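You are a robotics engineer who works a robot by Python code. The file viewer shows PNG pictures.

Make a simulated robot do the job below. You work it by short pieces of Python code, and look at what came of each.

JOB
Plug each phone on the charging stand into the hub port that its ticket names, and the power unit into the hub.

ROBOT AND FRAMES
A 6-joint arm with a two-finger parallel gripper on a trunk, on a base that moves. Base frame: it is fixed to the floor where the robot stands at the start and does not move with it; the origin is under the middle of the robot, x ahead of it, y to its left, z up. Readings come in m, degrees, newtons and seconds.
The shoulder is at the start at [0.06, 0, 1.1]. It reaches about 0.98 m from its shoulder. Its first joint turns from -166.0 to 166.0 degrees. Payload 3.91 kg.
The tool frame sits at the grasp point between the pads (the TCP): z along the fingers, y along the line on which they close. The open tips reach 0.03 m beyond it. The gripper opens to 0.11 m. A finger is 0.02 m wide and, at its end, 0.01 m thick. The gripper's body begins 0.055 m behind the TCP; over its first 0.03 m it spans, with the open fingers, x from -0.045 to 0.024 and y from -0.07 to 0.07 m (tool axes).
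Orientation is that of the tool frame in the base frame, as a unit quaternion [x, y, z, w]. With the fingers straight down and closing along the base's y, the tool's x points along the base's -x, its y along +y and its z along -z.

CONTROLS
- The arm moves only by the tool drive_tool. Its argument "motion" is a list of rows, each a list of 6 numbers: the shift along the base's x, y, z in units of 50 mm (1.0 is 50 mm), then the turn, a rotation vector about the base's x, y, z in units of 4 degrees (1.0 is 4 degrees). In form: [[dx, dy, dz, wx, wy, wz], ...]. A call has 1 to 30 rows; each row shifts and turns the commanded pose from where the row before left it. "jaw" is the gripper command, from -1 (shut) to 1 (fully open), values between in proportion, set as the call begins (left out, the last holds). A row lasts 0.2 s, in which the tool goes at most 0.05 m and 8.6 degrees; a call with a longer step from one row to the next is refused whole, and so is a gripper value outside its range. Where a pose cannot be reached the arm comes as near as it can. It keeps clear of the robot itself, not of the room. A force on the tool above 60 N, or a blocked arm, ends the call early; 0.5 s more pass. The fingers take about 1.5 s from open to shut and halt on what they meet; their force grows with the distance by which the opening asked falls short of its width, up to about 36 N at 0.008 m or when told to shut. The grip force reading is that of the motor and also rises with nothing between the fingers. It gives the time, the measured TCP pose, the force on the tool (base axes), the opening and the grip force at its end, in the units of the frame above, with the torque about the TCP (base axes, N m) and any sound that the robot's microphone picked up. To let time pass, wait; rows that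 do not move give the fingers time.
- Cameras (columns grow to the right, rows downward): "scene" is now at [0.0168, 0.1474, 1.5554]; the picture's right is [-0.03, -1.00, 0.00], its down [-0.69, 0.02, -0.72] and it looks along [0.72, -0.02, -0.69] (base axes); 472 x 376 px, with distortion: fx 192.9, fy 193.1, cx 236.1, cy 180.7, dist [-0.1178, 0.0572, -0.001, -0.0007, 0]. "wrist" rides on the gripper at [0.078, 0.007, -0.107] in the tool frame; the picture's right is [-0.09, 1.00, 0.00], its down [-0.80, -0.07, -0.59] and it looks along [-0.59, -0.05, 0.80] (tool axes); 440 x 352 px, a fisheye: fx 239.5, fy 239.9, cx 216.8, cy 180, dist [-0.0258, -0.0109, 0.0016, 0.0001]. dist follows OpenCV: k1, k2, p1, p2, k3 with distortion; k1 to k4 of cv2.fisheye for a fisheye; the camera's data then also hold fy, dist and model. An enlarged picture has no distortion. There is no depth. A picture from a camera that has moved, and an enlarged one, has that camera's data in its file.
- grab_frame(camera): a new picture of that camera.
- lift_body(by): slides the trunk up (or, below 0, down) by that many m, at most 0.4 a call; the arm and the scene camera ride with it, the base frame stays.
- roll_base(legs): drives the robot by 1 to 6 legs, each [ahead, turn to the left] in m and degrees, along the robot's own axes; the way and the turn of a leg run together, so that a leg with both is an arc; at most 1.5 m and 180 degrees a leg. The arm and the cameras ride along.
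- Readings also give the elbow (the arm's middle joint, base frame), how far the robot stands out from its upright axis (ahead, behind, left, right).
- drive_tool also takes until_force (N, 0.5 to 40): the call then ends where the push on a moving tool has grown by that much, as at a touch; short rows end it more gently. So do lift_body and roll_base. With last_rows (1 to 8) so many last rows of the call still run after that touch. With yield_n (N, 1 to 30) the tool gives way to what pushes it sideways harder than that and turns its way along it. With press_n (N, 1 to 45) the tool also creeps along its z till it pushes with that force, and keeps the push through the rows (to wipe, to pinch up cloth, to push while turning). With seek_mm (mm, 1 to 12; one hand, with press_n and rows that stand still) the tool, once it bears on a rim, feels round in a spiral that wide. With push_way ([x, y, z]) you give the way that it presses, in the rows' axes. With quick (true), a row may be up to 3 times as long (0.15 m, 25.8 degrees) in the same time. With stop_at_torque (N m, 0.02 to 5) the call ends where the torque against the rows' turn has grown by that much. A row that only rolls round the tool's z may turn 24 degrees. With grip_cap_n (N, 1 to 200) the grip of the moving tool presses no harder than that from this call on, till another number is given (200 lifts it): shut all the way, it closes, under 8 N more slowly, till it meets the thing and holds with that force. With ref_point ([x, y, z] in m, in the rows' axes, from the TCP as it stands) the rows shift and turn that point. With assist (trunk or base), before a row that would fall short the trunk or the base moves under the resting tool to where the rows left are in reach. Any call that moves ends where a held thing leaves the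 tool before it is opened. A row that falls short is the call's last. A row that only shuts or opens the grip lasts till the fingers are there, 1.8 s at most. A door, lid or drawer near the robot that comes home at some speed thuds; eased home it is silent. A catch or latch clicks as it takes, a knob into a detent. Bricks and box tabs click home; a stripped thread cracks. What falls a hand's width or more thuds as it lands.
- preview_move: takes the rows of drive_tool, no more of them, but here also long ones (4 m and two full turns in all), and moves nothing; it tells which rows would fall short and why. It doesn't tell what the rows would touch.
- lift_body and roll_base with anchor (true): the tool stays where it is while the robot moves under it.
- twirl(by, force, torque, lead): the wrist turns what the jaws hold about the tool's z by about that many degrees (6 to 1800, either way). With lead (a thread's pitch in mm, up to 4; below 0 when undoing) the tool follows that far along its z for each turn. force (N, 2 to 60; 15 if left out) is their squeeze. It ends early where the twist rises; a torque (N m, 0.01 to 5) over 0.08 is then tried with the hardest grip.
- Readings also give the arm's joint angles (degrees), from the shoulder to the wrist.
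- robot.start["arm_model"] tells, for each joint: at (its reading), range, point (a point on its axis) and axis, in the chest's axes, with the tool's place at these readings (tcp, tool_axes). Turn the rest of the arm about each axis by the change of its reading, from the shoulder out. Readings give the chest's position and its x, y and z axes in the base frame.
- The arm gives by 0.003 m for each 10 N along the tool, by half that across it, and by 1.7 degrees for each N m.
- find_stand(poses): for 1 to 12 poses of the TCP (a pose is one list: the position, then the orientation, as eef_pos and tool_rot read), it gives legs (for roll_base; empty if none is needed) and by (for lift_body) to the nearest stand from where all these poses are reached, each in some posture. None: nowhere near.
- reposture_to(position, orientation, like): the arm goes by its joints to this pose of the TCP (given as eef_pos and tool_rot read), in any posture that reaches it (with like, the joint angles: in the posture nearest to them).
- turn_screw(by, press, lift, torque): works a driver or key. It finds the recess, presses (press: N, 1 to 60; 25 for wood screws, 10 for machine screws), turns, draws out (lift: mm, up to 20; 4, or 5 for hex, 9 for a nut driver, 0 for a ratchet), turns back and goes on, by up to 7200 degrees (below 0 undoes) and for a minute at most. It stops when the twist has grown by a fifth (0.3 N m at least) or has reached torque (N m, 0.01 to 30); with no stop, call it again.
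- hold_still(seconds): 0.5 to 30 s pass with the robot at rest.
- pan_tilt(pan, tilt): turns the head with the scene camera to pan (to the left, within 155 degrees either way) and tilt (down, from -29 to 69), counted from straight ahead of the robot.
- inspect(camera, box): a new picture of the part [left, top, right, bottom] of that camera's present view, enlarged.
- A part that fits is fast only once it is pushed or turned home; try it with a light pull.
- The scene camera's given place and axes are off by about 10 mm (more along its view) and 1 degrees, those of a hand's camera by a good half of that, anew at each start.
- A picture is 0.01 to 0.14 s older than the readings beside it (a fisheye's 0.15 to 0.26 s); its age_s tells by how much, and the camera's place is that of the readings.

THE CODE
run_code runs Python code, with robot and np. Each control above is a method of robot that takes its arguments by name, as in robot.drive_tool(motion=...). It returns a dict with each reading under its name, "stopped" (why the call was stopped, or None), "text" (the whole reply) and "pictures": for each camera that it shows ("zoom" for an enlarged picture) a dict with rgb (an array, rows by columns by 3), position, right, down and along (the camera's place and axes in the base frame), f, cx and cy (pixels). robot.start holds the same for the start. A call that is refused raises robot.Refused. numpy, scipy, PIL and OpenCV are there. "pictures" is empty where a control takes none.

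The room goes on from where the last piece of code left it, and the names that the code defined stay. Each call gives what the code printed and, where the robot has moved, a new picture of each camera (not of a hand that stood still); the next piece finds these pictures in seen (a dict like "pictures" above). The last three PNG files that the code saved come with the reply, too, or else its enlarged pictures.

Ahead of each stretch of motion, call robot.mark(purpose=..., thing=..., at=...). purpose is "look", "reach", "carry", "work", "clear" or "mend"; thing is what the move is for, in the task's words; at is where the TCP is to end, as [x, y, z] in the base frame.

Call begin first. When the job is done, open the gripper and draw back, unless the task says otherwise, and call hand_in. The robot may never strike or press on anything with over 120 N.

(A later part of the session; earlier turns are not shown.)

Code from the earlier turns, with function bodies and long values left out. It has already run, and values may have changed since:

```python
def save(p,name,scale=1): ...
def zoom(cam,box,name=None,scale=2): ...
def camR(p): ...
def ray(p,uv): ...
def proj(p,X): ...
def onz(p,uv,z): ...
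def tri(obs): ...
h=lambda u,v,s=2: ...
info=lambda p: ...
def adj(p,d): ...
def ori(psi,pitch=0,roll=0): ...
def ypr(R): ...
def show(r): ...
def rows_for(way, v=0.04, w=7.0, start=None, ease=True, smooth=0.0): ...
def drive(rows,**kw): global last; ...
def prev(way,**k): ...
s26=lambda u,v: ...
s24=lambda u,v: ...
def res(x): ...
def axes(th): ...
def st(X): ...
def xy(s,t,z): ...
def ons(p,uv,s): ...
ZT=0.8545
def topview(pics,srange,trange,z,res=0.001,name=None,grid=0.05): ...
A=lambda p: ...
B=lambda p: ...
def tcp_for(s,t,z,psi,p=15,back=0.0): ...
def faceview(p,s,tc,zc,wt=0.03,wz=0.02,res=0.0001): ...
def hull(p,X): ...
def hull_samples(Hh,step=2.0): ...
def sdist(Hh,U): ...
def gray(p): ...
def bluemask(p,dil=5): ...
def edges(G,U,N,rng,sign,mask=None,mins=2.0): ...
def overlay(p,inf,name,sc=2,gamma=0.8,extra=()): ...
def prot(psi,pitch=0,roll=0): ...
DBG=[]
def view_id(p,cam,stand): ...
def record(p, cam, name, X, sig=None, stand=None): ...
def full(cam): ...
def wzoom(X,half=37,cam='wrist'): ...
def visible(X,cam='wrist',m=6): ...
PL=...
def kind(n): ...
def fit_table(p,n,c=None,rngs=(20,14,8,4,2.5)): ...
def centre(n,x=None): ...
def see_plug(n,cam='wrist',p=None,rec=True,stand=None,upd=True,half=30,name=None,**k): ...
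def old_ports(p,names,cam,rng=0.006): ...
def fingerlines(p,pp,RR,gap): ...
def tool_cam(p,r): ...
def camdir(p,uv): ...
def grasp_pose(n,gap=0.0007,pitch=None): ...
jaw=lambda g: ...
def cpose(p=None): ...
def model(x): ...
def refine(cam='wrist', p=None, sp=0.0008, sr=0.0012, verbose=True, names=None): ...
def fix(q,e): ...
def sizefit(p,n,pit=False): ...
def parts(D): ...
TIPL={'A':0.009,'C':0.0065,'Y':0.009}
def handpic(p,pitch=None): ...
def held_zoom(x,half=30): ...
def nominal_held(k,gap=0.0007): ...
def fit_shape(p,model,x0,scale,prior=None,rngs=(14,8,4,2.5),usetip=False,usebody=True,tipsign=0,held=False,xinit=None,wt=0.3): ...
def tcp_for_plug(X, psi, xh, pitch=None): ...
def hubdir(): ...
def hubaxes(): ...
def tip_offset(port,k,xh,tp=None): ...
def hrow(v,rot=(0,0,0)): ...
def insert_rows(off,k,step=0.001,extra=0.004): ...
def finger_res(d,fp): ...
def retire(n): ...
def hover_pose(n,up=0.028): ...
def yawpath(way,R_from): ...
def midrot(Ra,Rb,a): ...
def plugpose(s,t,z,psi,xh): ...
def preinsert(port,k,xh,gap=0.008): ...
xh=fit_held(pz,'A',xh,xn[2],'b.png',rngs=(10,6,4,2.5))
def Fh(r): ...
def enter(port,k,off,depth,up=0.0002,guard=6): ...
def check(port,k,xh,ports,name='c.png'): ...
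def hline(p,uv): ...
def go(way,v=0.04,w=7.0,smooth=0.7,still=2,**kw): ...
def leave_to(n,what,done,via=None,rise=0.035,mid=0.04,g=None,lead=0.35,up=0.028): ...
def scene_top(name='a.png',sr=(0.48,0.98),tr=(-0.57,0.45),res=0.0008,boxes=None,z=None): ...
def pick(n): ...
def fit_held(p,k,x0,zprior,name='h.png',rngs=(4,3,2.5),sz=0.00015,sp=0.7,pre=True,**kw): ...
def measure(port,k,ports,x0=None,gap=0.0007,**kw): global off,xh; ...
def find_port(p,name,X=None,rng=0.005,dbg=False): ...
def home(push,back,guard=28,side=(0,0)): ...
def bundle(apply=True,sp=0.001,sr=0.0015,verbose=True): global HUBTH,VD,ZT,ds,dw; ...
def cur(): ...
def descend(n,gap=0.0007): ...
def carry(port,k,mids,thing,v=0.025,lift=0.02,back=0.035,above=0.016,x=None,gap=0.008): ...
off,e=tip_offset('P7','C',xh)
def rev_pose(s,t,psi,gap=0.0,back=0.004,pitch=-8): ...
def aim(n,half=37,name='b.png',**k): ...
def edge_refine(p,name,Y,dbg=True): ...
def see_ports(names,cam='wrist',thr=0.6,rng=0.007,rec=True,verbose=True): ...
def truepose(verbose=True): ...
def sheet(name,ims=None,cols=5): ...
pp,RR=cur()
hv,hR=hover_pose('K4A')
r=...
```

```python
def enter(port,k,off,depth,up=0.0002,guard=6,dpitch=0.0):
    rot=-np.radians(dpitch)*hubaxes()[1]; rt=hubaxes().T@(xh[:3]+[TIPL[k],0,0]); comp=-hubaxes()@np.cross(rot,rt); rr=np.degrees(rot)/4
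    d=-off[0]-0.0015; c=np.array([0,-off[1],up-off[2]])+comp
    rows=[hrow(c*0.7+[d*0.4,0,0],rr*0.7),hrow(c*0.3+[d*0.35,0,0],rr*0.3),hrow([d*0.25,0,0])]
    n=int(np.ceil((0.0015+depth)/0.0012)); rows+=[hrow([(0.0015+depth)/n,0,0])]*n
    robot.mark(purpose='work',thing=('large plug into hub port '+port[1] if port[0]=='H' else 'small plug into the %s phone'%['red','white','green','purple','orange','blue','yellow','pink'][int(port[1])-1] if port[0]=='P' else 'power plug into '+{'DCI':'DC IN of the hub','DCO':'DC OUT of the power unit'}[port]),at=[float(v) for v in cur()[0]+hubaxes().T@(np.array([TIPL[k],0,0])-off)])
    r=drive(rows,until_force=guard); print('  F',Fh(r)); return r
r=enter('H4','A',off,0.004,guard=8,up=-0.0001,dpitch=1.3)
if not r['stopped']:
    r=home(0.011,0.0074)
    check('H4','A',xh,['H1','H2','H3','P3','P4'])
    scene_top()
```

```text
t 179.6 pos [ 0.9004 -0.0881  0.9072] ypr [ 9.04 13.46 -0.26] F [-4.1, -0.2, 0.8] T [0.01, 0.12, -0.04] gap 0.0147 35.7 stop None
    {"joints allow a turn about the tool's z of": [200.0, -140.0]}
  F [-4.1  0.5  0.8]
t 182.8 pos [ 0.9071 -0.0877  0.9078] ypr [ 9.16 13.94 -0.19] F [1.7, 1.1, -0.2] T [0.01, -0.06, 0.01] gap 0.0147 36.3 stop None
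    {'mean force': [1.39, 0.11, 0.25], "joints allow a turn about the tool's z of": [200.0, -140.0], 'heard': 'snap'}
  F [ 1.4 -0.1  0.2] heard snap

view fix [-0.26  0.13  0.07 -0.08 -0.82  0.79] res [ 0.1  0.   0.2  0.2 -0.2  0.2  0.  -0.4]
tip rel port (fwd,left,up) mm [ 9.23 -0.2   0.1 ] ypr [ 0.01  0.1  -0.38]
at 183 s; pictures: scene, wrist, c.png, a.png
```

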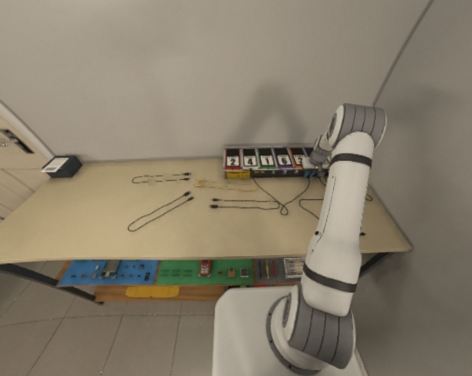

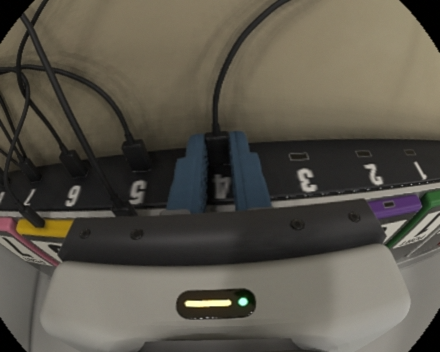

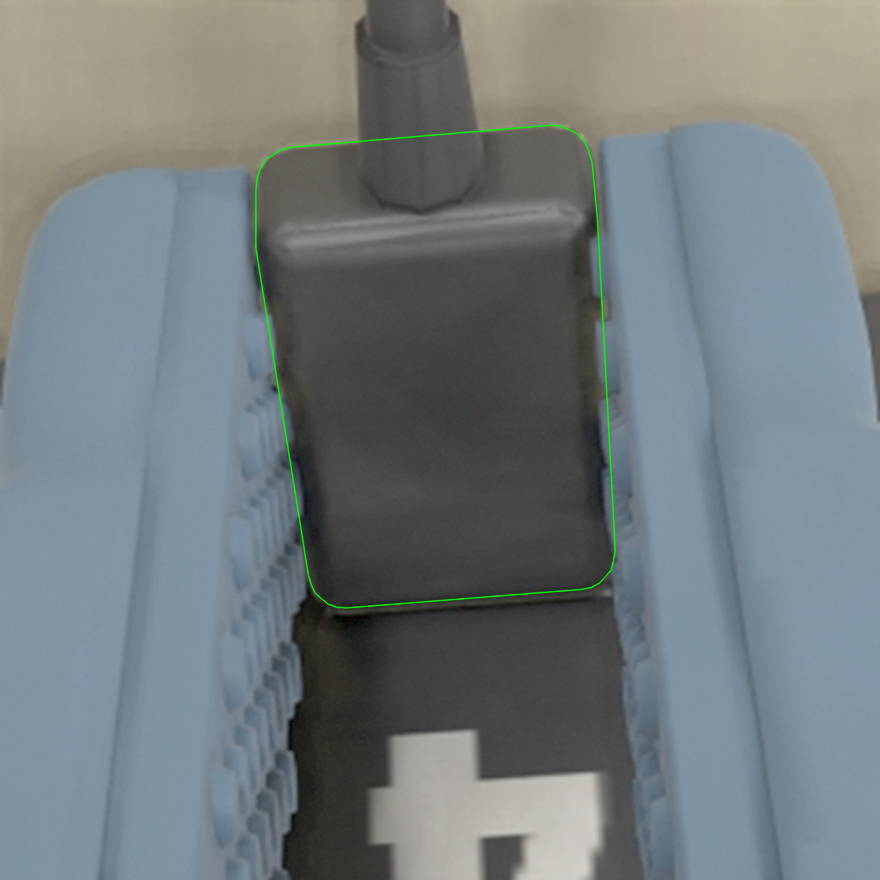

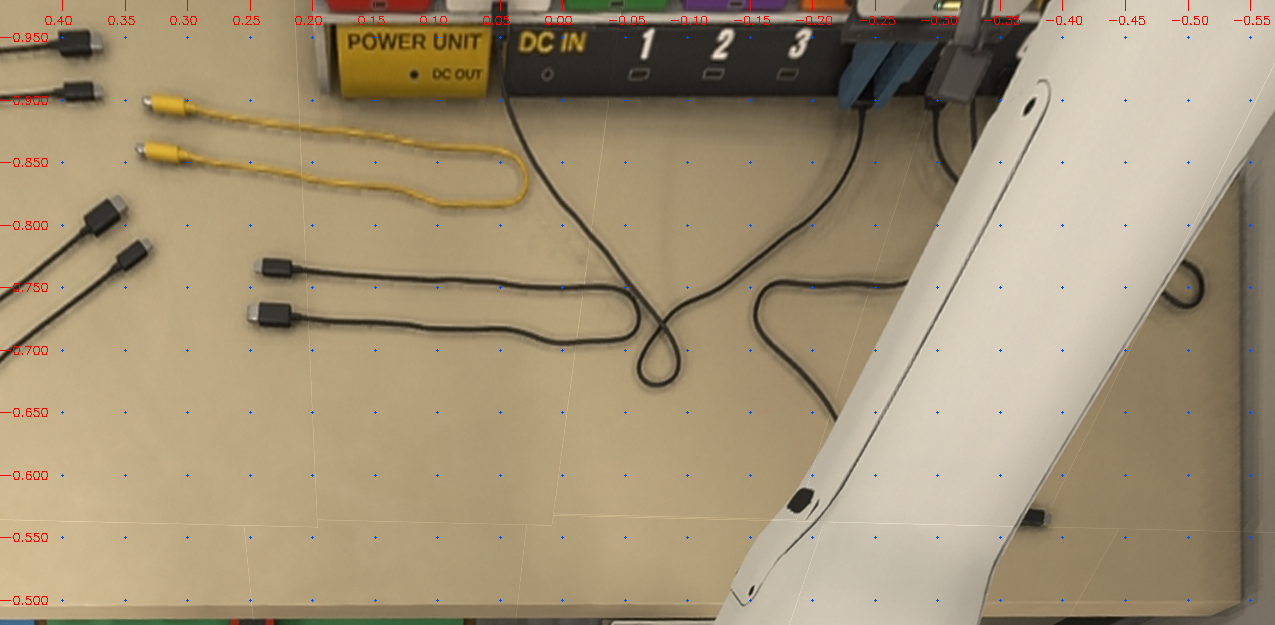

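```python
print(PL['K6A']); retire('K6A'); retire('K6C')
r=leave_to('K6A','large plug of the lead for hub port 3','large plug in hub port 4',rise=0.045,mid=0.07,lead=0.45)
if r: aim('K6A')
```

```text
(np.float64(0.7266809456282023), np.float64(0.23093435504673912), np.float64(86.43575576878273))
t 183.6 pos [ 0.9063 -0.0885  0.9075] ypr [ 9.16 13.94 -0.19] F [-0.5, 1.0, -0.9] T [0.04, 0.01, 0.01] gap 0.0278 0.2 stop None
    {'mean force': [0.86, 0.0, -0.02], "joints allow a turn about the tool's z of": [200.0, -140.0]}
t 187.2 pos [0.6807 0.33   0.92  ] ypr [95.44 12.11  0.16] F [-0.4, 0.2, 0.5] T [0.0, 0.01, 0.0] gap 0.0278 0.1 stop None
    {'mean force': [-0.17, 0.83, -0.33], "joints allow a turn about the tool's z of": [250.0, -90.0]}
[-22.7, 35.4, 0.0, 110.2, 21.7, 30.9, -82.0]
K6A [ 0.7264  0.2289 86.136 ] 183 0.32
at 187 s; pictures: scene, wrist, b.png
```

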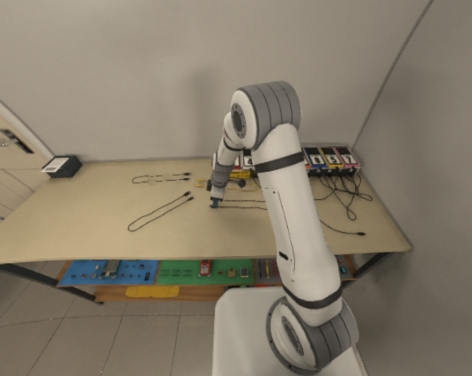

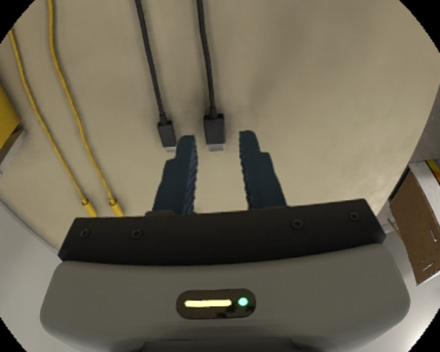

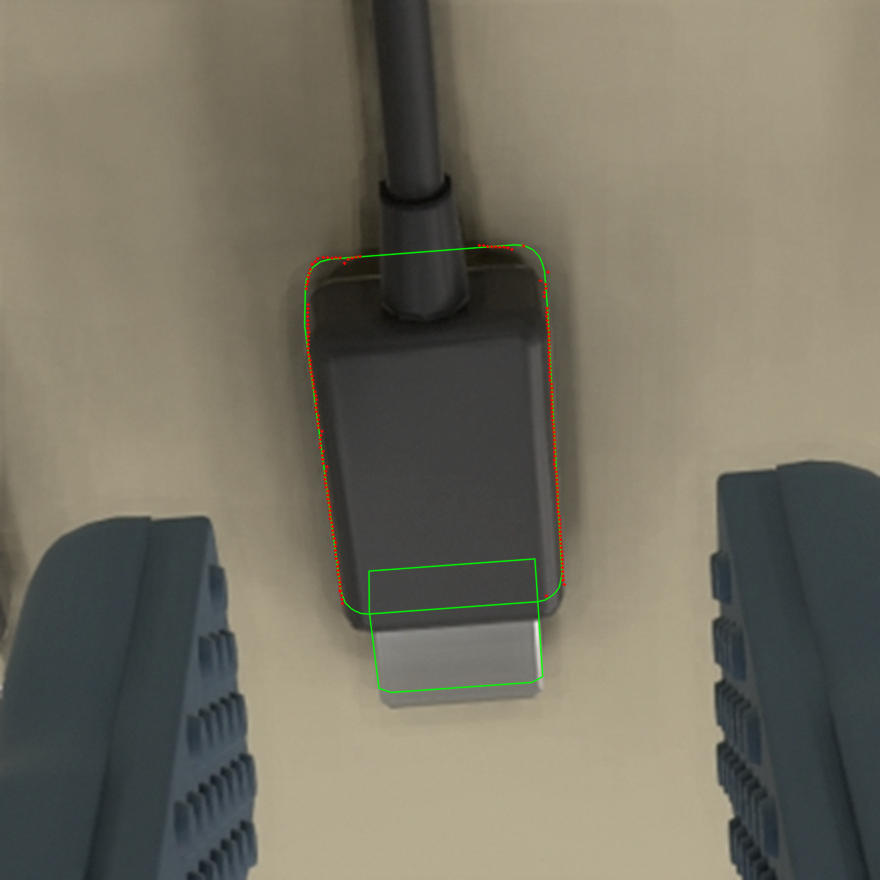

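```python
s_,t_,ps=PL['K6A']; PL['K6A']=(s_,t_+0.0017,ps); aim('K6A',name='c.png',rngs=(4,3,2.5))
r=pick('K6A')
if 0.0135<r['finger_gap']<0.0165:
    r=carry('H3','A',[(0.705,0.13,0.915,50),(0.73,-0.06,0.92,10),(0.80,-0.16,0.91,0)],'large plug to hub port 3',gap=0.009,back=0.025,above=0.012,v=0.028)
    measure('H3','A',['DCI','H1','H2','H3','P3','P4','P5'])
```

```text
K6A [ 0.7265  0.2306 86.2334] 197 0.25
t 190.4 pos [0.6842 0.3317 0.8917] ypr [94.88 11.78  0.07] F [0.7, 0.2, 1.4] T [0.0, 0.01, 0.03] gap 0.0278 0.1 stop None
    {"joints allow a turn about the tool's z of": [250.0, -90.0], 'a touch in row 12; it went on from row 16': ''}
height over touch (mm): cam 0.91 reading -0.21
t 191.2 pos [0.6843 0.3318 0.8914] ypr [94.88 11.78  0.07] F [-0.3, -0.2, 0.2] T [-0.03, -0.01, 0.02] gap 0.015 35.8 stop None
    {'mean force': [-0.07, 0.12, 0.03], "joints allow a turn about the tool's z of": [250.0, -90.0]}
t 196.1 pos [ 0.8815 -0.0345  0.9094] ypr [ 8.77 12.08 -0.12] F [0.3, -0.4, -0.8] T [0.0, -0.01, 0.02] gap 0.015 36.2 stop None
    {'mean force': [0.2, 0.01, -0.07], "joints allow a turn about the tool's z of": [190.0, -150.0]}
DCI [-0.02 -0.05] 0.82; H1 [0.01 0.07] 0.91; H2 [-0.03  0.02] 0.89; H3 [0.04 0.05] 0.79; P3 [-0.06  0.03] 0.89; 
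held [ 22.14  -0.01 -28.13] [ 0.1   0.25 -0.12] 221 0.25
view fix [-0.69 -0.45  1.1  -1.07 -1.29  0.47] res [ 0.2  0.5 -0.6 -0.5  0.5  0.3 -0.3  0.1  0.2 -0.4]
tip rel port (fwd,left,up) mm [-7.07  0.14  1.98] ypr [-0.1   0.48 -0.24]
at 196 s; pictures: scene, wrist, c.png, a.png, b.png
```

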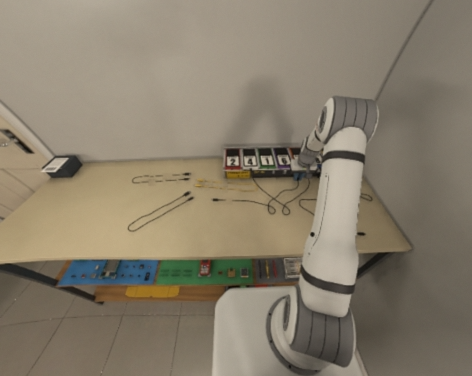

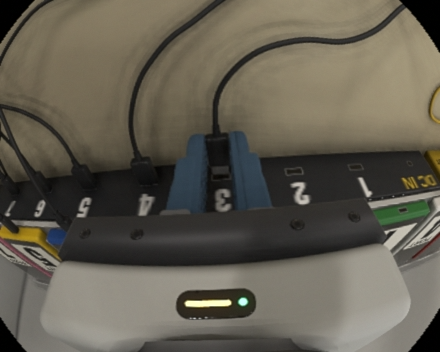

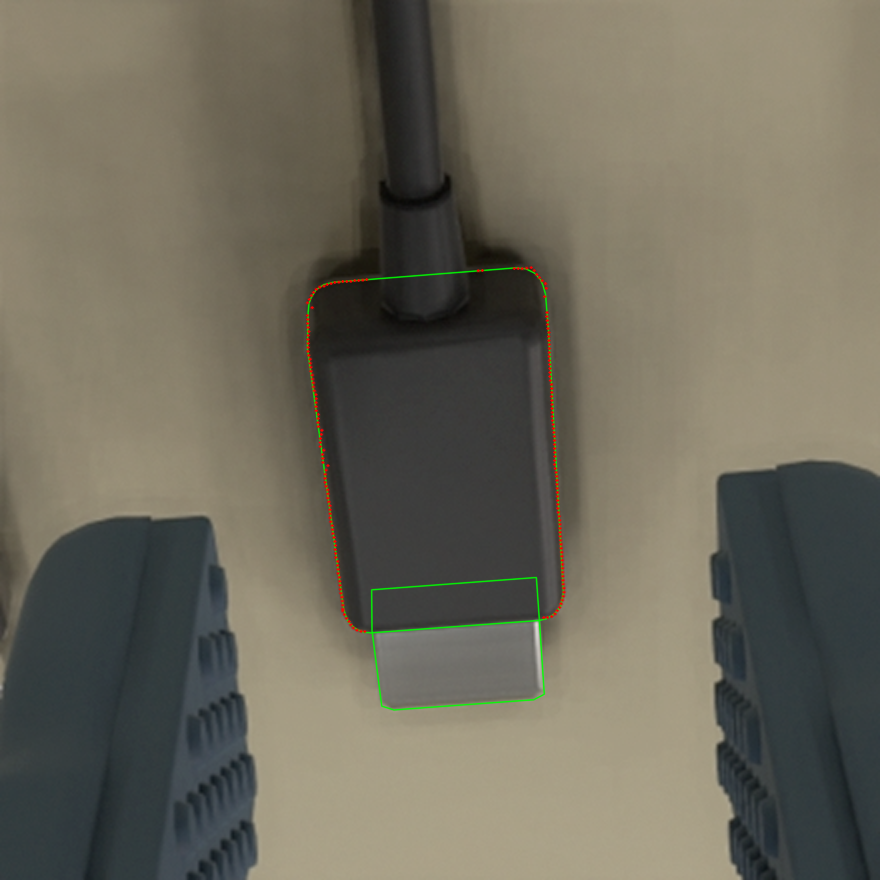

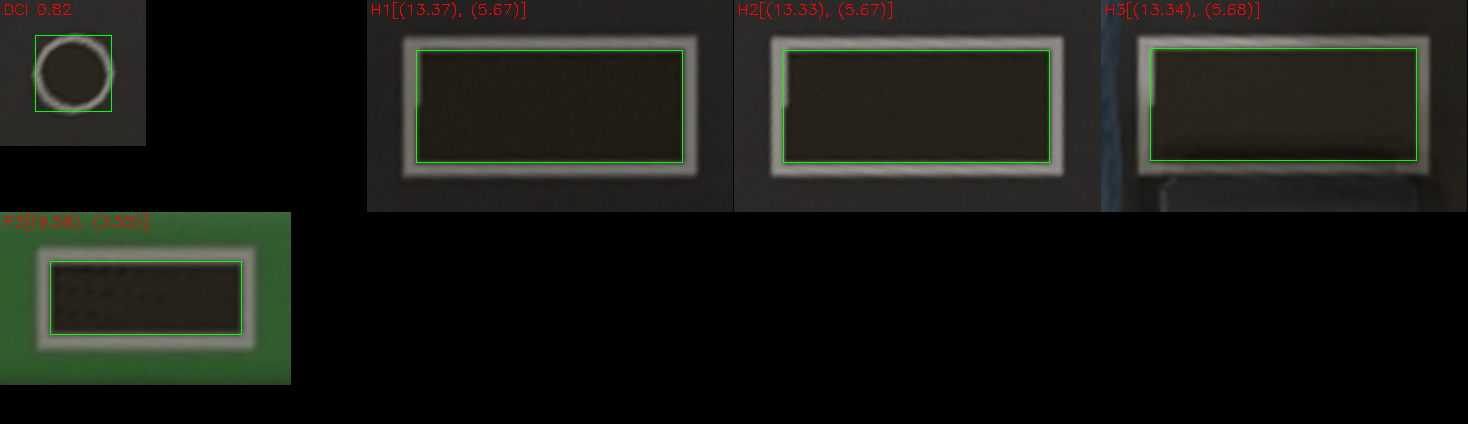

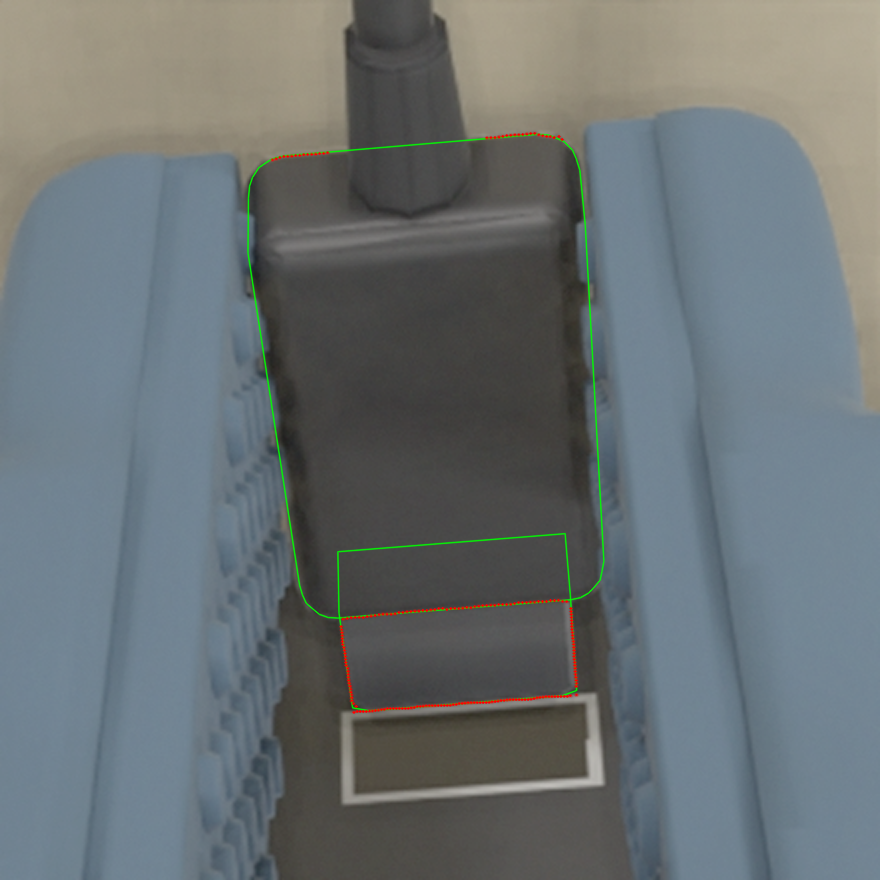

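```python
r=enter('H3','A',off,0.004,guard=8,up=-0.0003)
if not r['stopped']:
    r=home(0.011,0.0074)
    check('H3','A',xh,['DCI','H1','H2','P3','P4'])
    scene_top(); print(PL['K6C']); x=see_plug('K6C','scene',half=37,name='b.png',rec=False,rngs=(10,8,4,2.5)); DBG.clear()
```

```text
t 198.1 pos [ 0.8877 -0.0325  0.9067] ypr [ 8.78 12.2  -0.13] F [0.2, 0.2, 1.2] T [-0.02, -0.05, -0.03] gap 0.015 36.1 stop stopped in row 8: the force on the tool changed by as much as was asked; the commanded pose now lies on the row's line, as far along as the tool got
    {"joints allow a turn about the tool's z of": [190.0, -150.0], 'stopped in row 8': "the force on the tool changed by as much as was asked; the commanded pose now lies on the row's line, as far along as the tool got"}
  F [0.2 0.2 1.2]
at 198 s; pictures: scene, wrist
```

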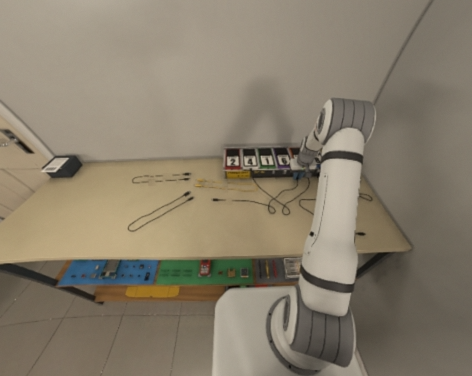

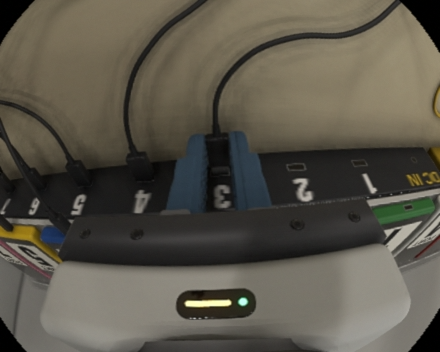

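```python
check('H3','A',xh,['DCI','H1','H2','P3','P4'])
F=full('wrist'); u,v=proj(handpic(F),xh[:3]+[0.007,0,0]); p=zoom('wrist',[int(u-16),int(v-16),int(u+16),int(v+16)]); overlay(p,None,'a.png',2,0.55)
```

```text
view fix [ 0.78  0.68  0.41  0.47 -1.01 -0.38] res [ 0.1  0.4 -0.3 -0.   0.1  0.   0.3 -0.2]
tip rel port (fwd,left,up) mm [ 0.59  0.33 -0.64] ypr [-0.13  0.55 -0.24]
at 198 s; pictures: c.png, a.png
```

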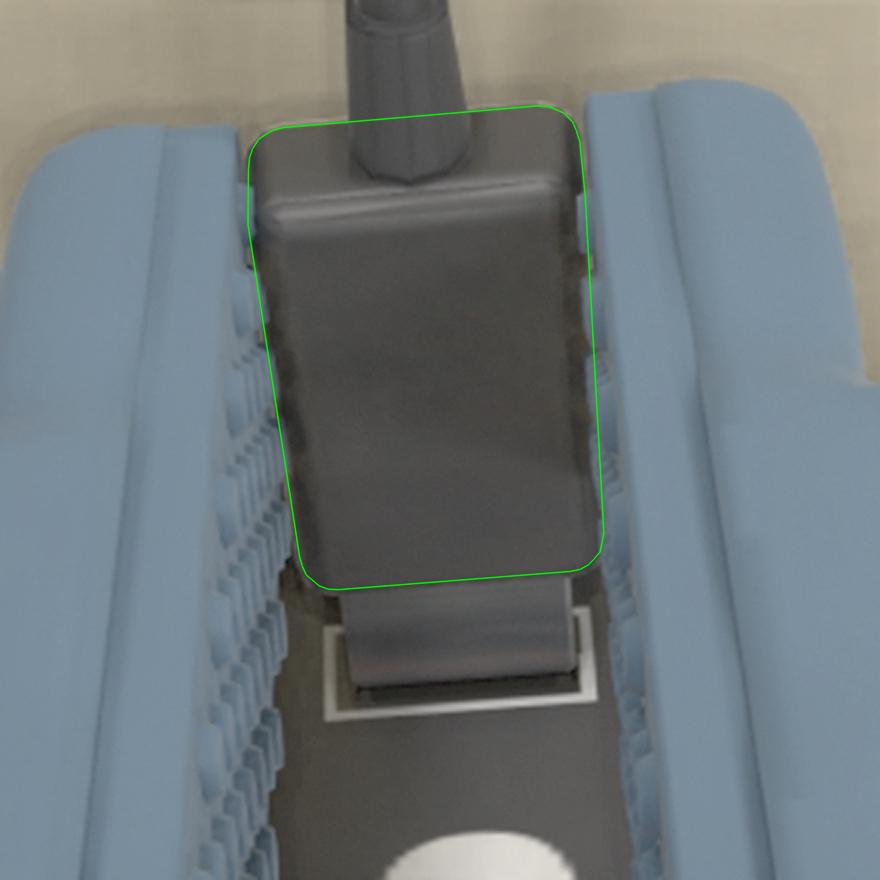

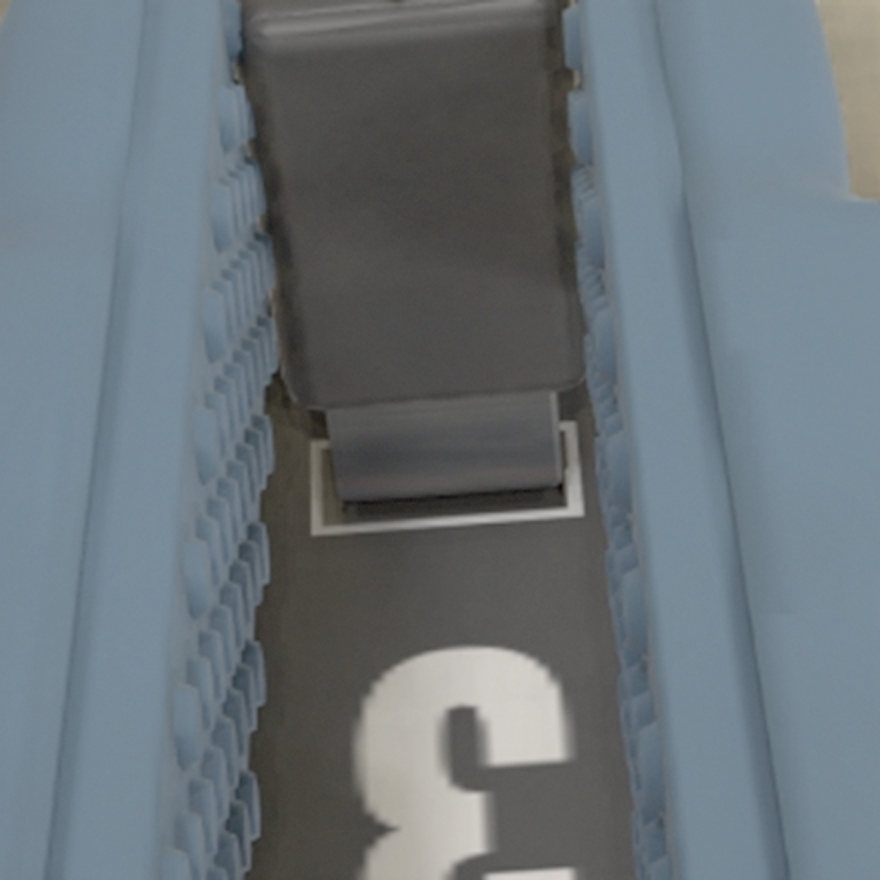

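```python
r=drive([hrow([0.0002,-0.0002,0.0006]),hrow([0.001,-0.0001,0.0001]),hrow([0.0011,0,0]),hrow([0.0011,0,0])],until_force=8); print(Fh(r))
if not r['stopped']:
    r=home(0.011,0.0074)
    check('H3','A',xh,['DCI','H1','H2','P3','P4'])
    scene_top(); print(PL['K6C']); x=see_plug('K6C','scene',half=37,name='b.png',rec=False,rngs=(10,8,4,2.5)); DBG.clear()
```

```text
t 199.2 pos [ 0.8907 -0.032   0.907 ] ypr [ 8.77 11.85 -0.1 ] F [-4.2, -1.3, 1.2] T [-0.05, 0.08, -0.02] gap 0.015 36.0 stop None
    {"joints allow a turn about the tool's z of": [190.0, -150.0]}
[-4.4 -0.6  1.2]
t 202.3 pos [ 0.897  -0.0303  0.9082] ypr [ 8.89 12.21 -0.03] F [1.4, 2.4, -0.2] T [0.07, -0.02, 0.03] gap 0.015 36.1 stop None
    {'mean force': [0.93, 2.73, -0.02], "joints allow a turn about the tool's z of": [190.0, -150.0], 'heard': 'snap'}
  F [ 1.4  2.5 -0. ] heard snap

view fix [-0.15 -0.02 -1.4  -0.66 -1.48 -0.29] res [-0.2  0.4 -0.3  0.2 -0.  -0.   0.6 -0.5]
tip rel port (fwd,left,up) mm [ 9.45  0.03 -0.57] ypr [ 0.03  0.51 -0.1 ]
(np.float64(0.7643883973413862), np.float64(0.23071004331630857), np.float64(84.69587753825157))
K6C [ 0.7651  0.2277 87.2017] 25 0.05
at 202 s; pictures: scene, wrist, c.png, a.png, b.png
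```

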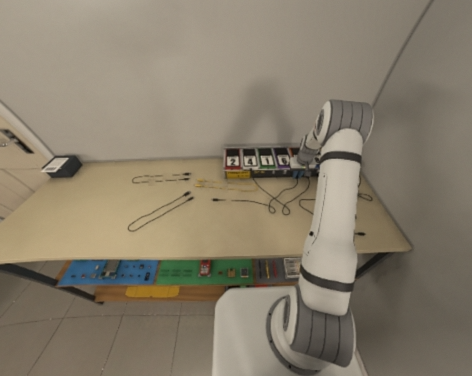

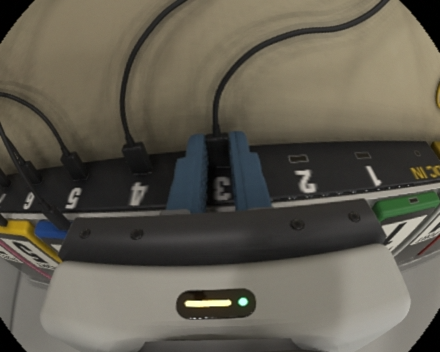

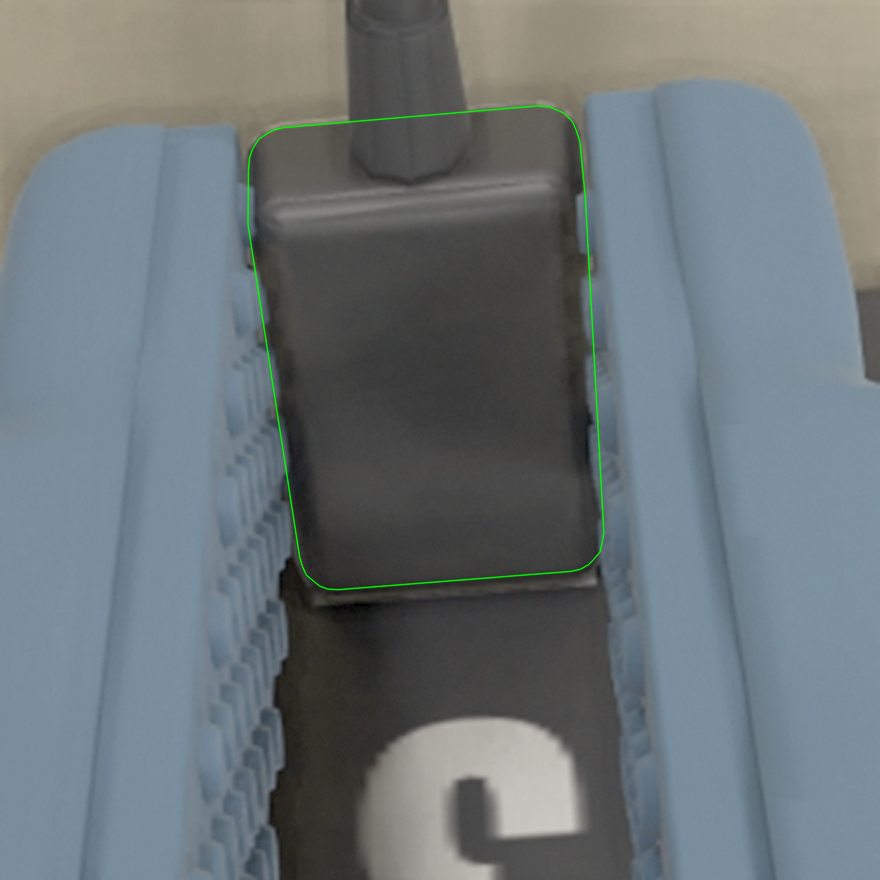

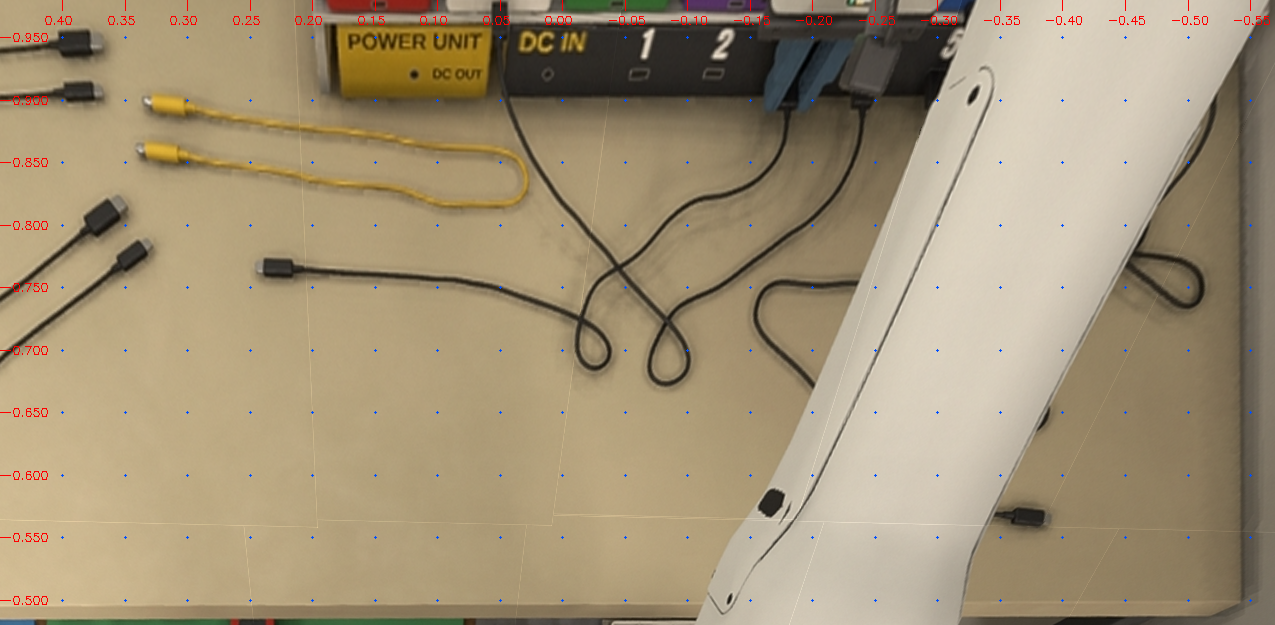

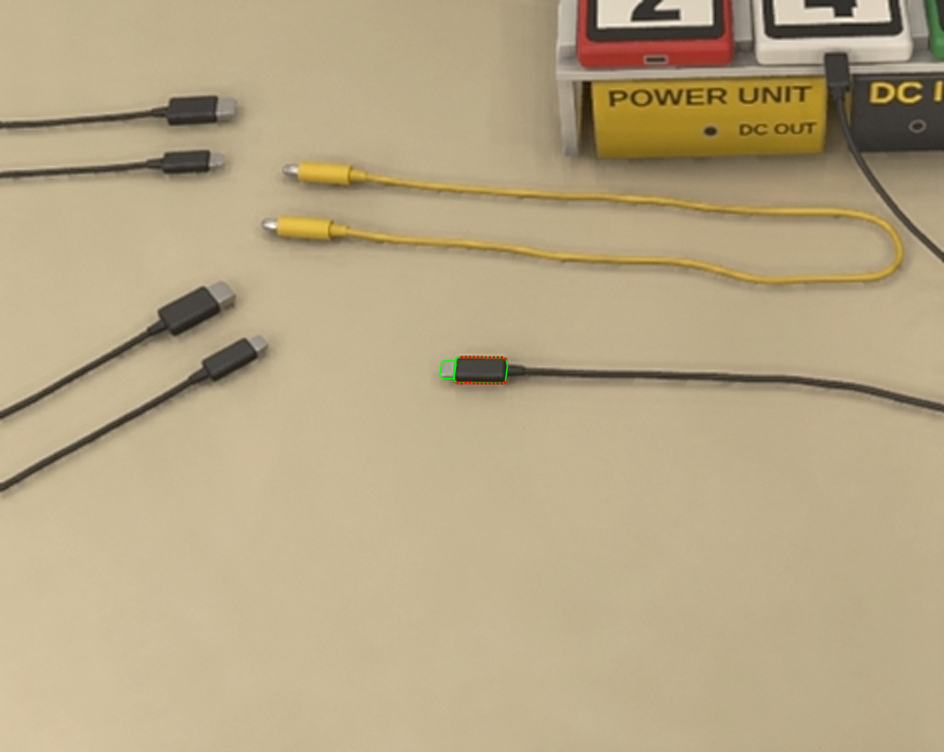

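```python
r=leave_to('K6C','small plug of the port 3 lead, for the orange phone','large plug in hub port 3',rise=0.05,mid=0.07,lead=0.45)
if r: aim('K6C')
```

```text
t 203.0 pos [ 0.8956 -0.0313  0.9073] ypr [ 8.89 12.21 -0.03] F [0.6, 1.0, 0.6] T [0.02, -0.03, 0.03] gap 0.0237 0.0 stop None
    {'mean force': [0.26, 0.85, -0.11], "joints allow a turn about the tool's z of": [190.0, -150.0]}
t 206.4 pos [0.7219 0.3306 0.9201] ypr [96.35 11.96  0.07] F [-0.2, -0.2, 0.2] T [-0.02, 0.01, 0.01] gap 0.0237 0.0 stop None
    {'mean force': [0.15, 0.06, 0.11], "joints allow a turn about the tool's z of": [250.0, -90.0]}
[-20.7, 38.7, 0.0, 103.1, 19.5, 34.7, -82.3]
K6C [ 0.7653  0.2283 87.3821] 168 0.27
at 206 s; pictures: scene, wrist, b.png
```

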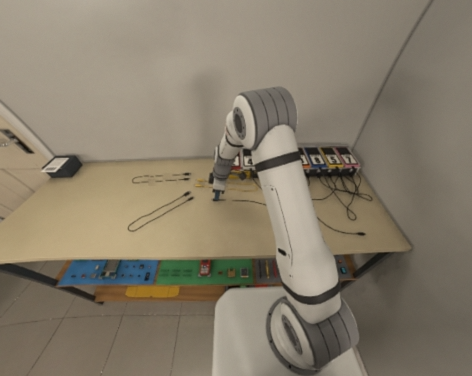

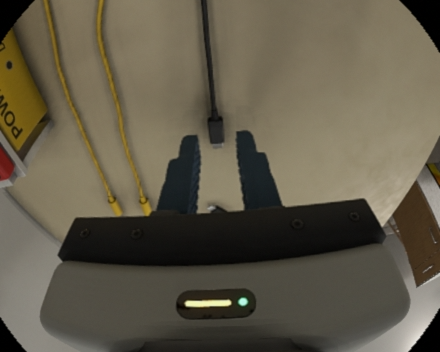

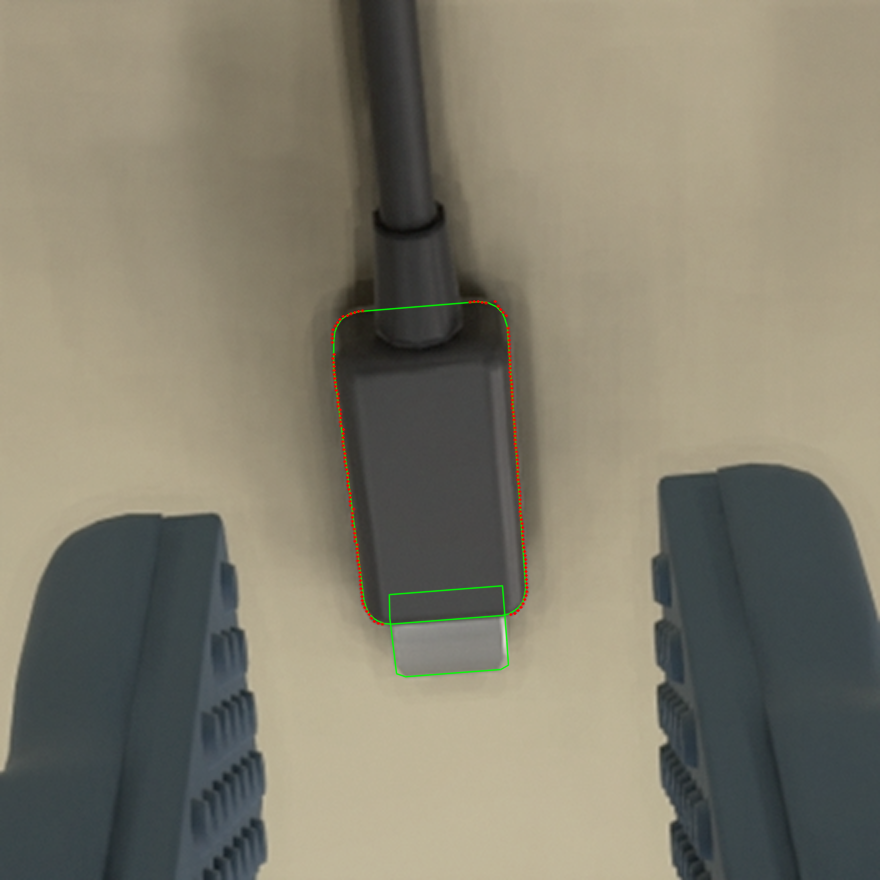

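```python
r=pick('K6C')
if 0.0095<r['finger_gap']<0.0125:
    r=carry('P5','C',[(0.72,0.12,0.92,50),(0.69,-0.10,0.93,10),(0.77,-0.20,0.935,0)],'small plug to the orange phone (ticket 3)',gap=0.009,back=0.03,above=0.004,v=0.03)
    measure('P5','C',['DCI','H1','H2','P3','P4','P5'])
    xf=fit_held(held_zoom(xh),'C',xh,xh[2],None,sz=0.003,pre=False)
```

```text
t 210.0 pos [0.7217 0.3372 0.8926] ypr [96.36 12.03 -0.02] F [-0.5, -0.1, 0.0] T [0.07, 0.03, 0.02] gap 0.0237 0.1 stop None
    {"joints allow a turn about the tool's z of": [250.0, -90.0], 'a touch in row 13; it went on from row 17': ''}
height over touch (mm): cam 0.95 reading 0.69
t 210.8 pos [0.7219 0.3372 0.8925] ypr [96.12 11.78 -0.06] F [0.0, -0.2, 0.4] T [0.01, 0.02, 0.0] gap 0.0105 36.3 stop None
    {'mean force': [-0.14, -0.08, 0.37], "joints allow a turn about the tool's z of": [250.0, -90.0]}
t 215.9 pos [ 0.8878 -0.0616  0.9585] ypr [ 8.99 11.99  0.09] F [-0.2, 0.0, -1.1] T [0.04, 0.01, -0.03] gap 0.0105 35.7 stop None
    {'mean force': [-0.01, -0.09, 0.03], "joints allow a turn about the tool's z of": [190.0, -150.0]}
DCI [ 0.19 -0.19] 0.84; H1 [ 0.13 -0.04] 0.93; H2 [0.08 0.06] 0.92; P3 [0.08 0.03] 0.91; P4 [0.05 0.03] 0.89; P5 [-0.15 -0.01] 0.83; 
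held [ 20.11   0.07 -28.62] [ 0.04  0.15 -0.01] 124 0.13
view fix [-0.67  0.49 -0.29  0.52  0.52  0.06] res [ 0.6  1.1 -0.3 -0.1 -1.1 -0.9  0.4 -0.2 -0.1 -0.1  0.6  0.4]
tip rel port (fwd,left,up) mm [-8.6  -0.79  1.05] ypr [0.06 0.21 0.22]
held [ 19.87   0.07 -28.38] [ 0.06  0.05 -0.01] 127 0.15
at 216 s; pictures: scene, wrist, a.png, b.png
```

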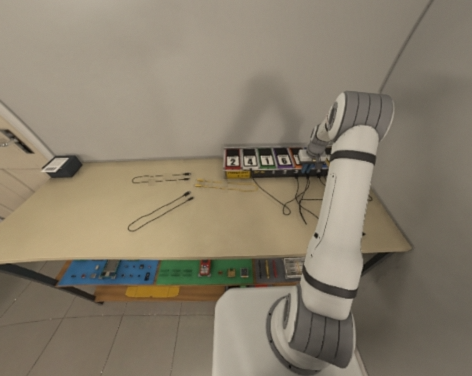

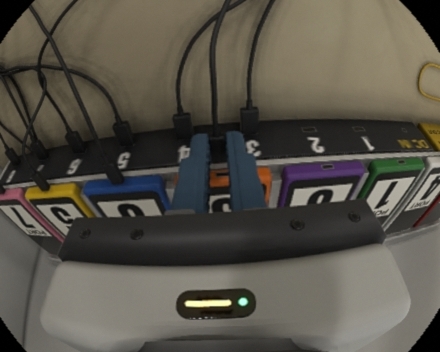

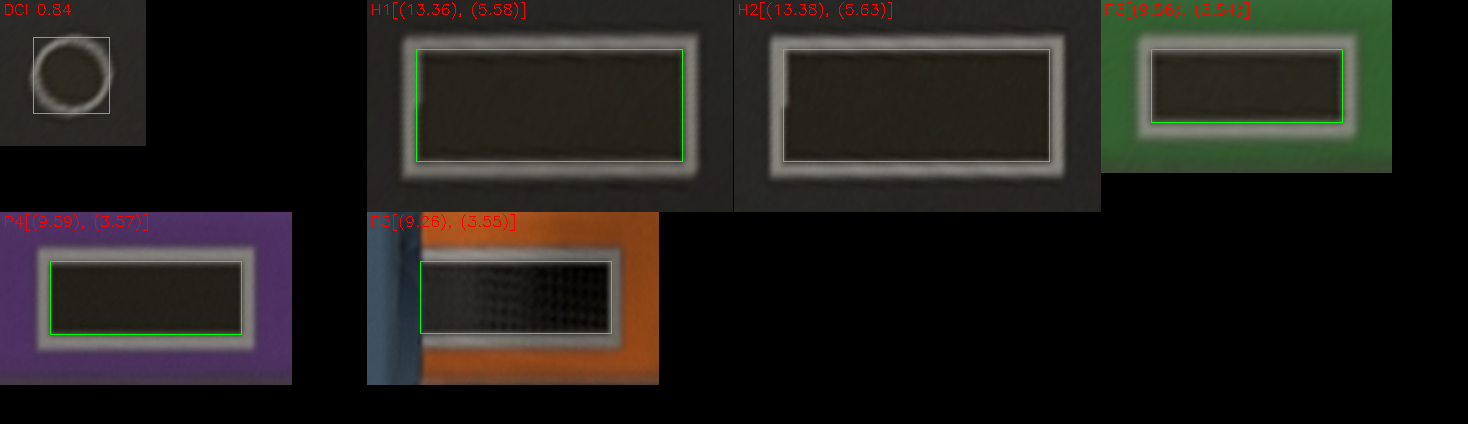

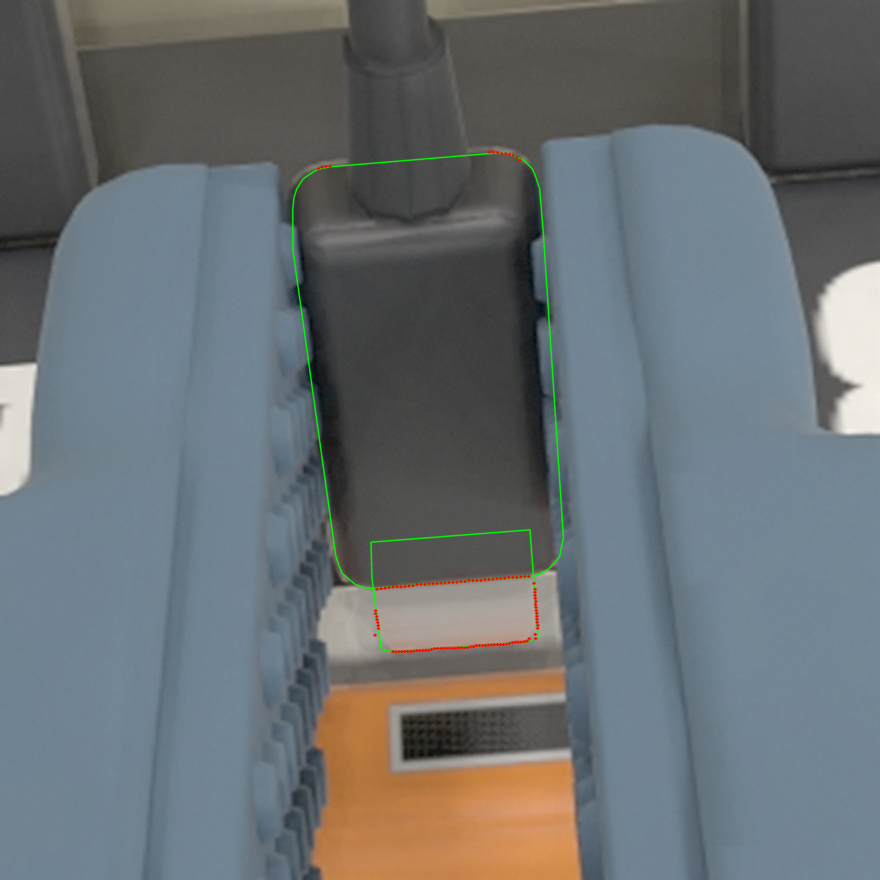

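```python
off[1]-=0.0001
r=enter('P5','C',off,0.003,guard=7,up=-0.0001)
if not r['stopped']:
    r=home(0.010,0.0074,guard=20)
    check('P5','C',xh,['DCI','H1','H2','P3','P4'])
    scene_top(); yz=wzoom(xy(0.875,0.31,ZT),30,'scene'); topview([A(yz)],(0.83,0.93),(0.26,0.37),ZT+0.005,0.000125,'b.png',0.01)
```

```text
t 217.6 pos [ 0.8989 -0.0593  0.9572] ypr [ 8.97 11.87  0.22] F [-4.0, -0.9, 1.1] T [-0.03, 0.07, 0.01] gap 0.0105 36.5 stop None
    {"joints allow a turn about the tool's z of": [190.0, -150.0]}
  F [-4.1 -0.3  1.1]
t 220.6 pos [ 0.9008 -0.0583  0.9578] ypr [ 8.98 12.11  0.2 ] F [0.8, 0.6, 0.6] T [0.03, -0.01, 0.01] gap 0.0105 36.7 stop None
    {'mean force': [0.83, 0.2, 0.66], "joints allow a turn about the tool's z of": [190.0, -150.0], 'heard': 'snap'}
  F [0.9 0.1 0.7] heard snap

view fix [-0.4  -1.02 -1.49  1.58 -0.16  0.96] res [ 0.4  0.3 -0.3 -0.4  0.5  0.6  0.3 -0.2 -0.6 -0.2]
tip rel port (fwd,left,up) mm [ 5.87  0.41 -0.11] ypr [0.02 0.32 0.25]
at 221 s; pictures: scene, wrist, c.png, a.png, b.png
```

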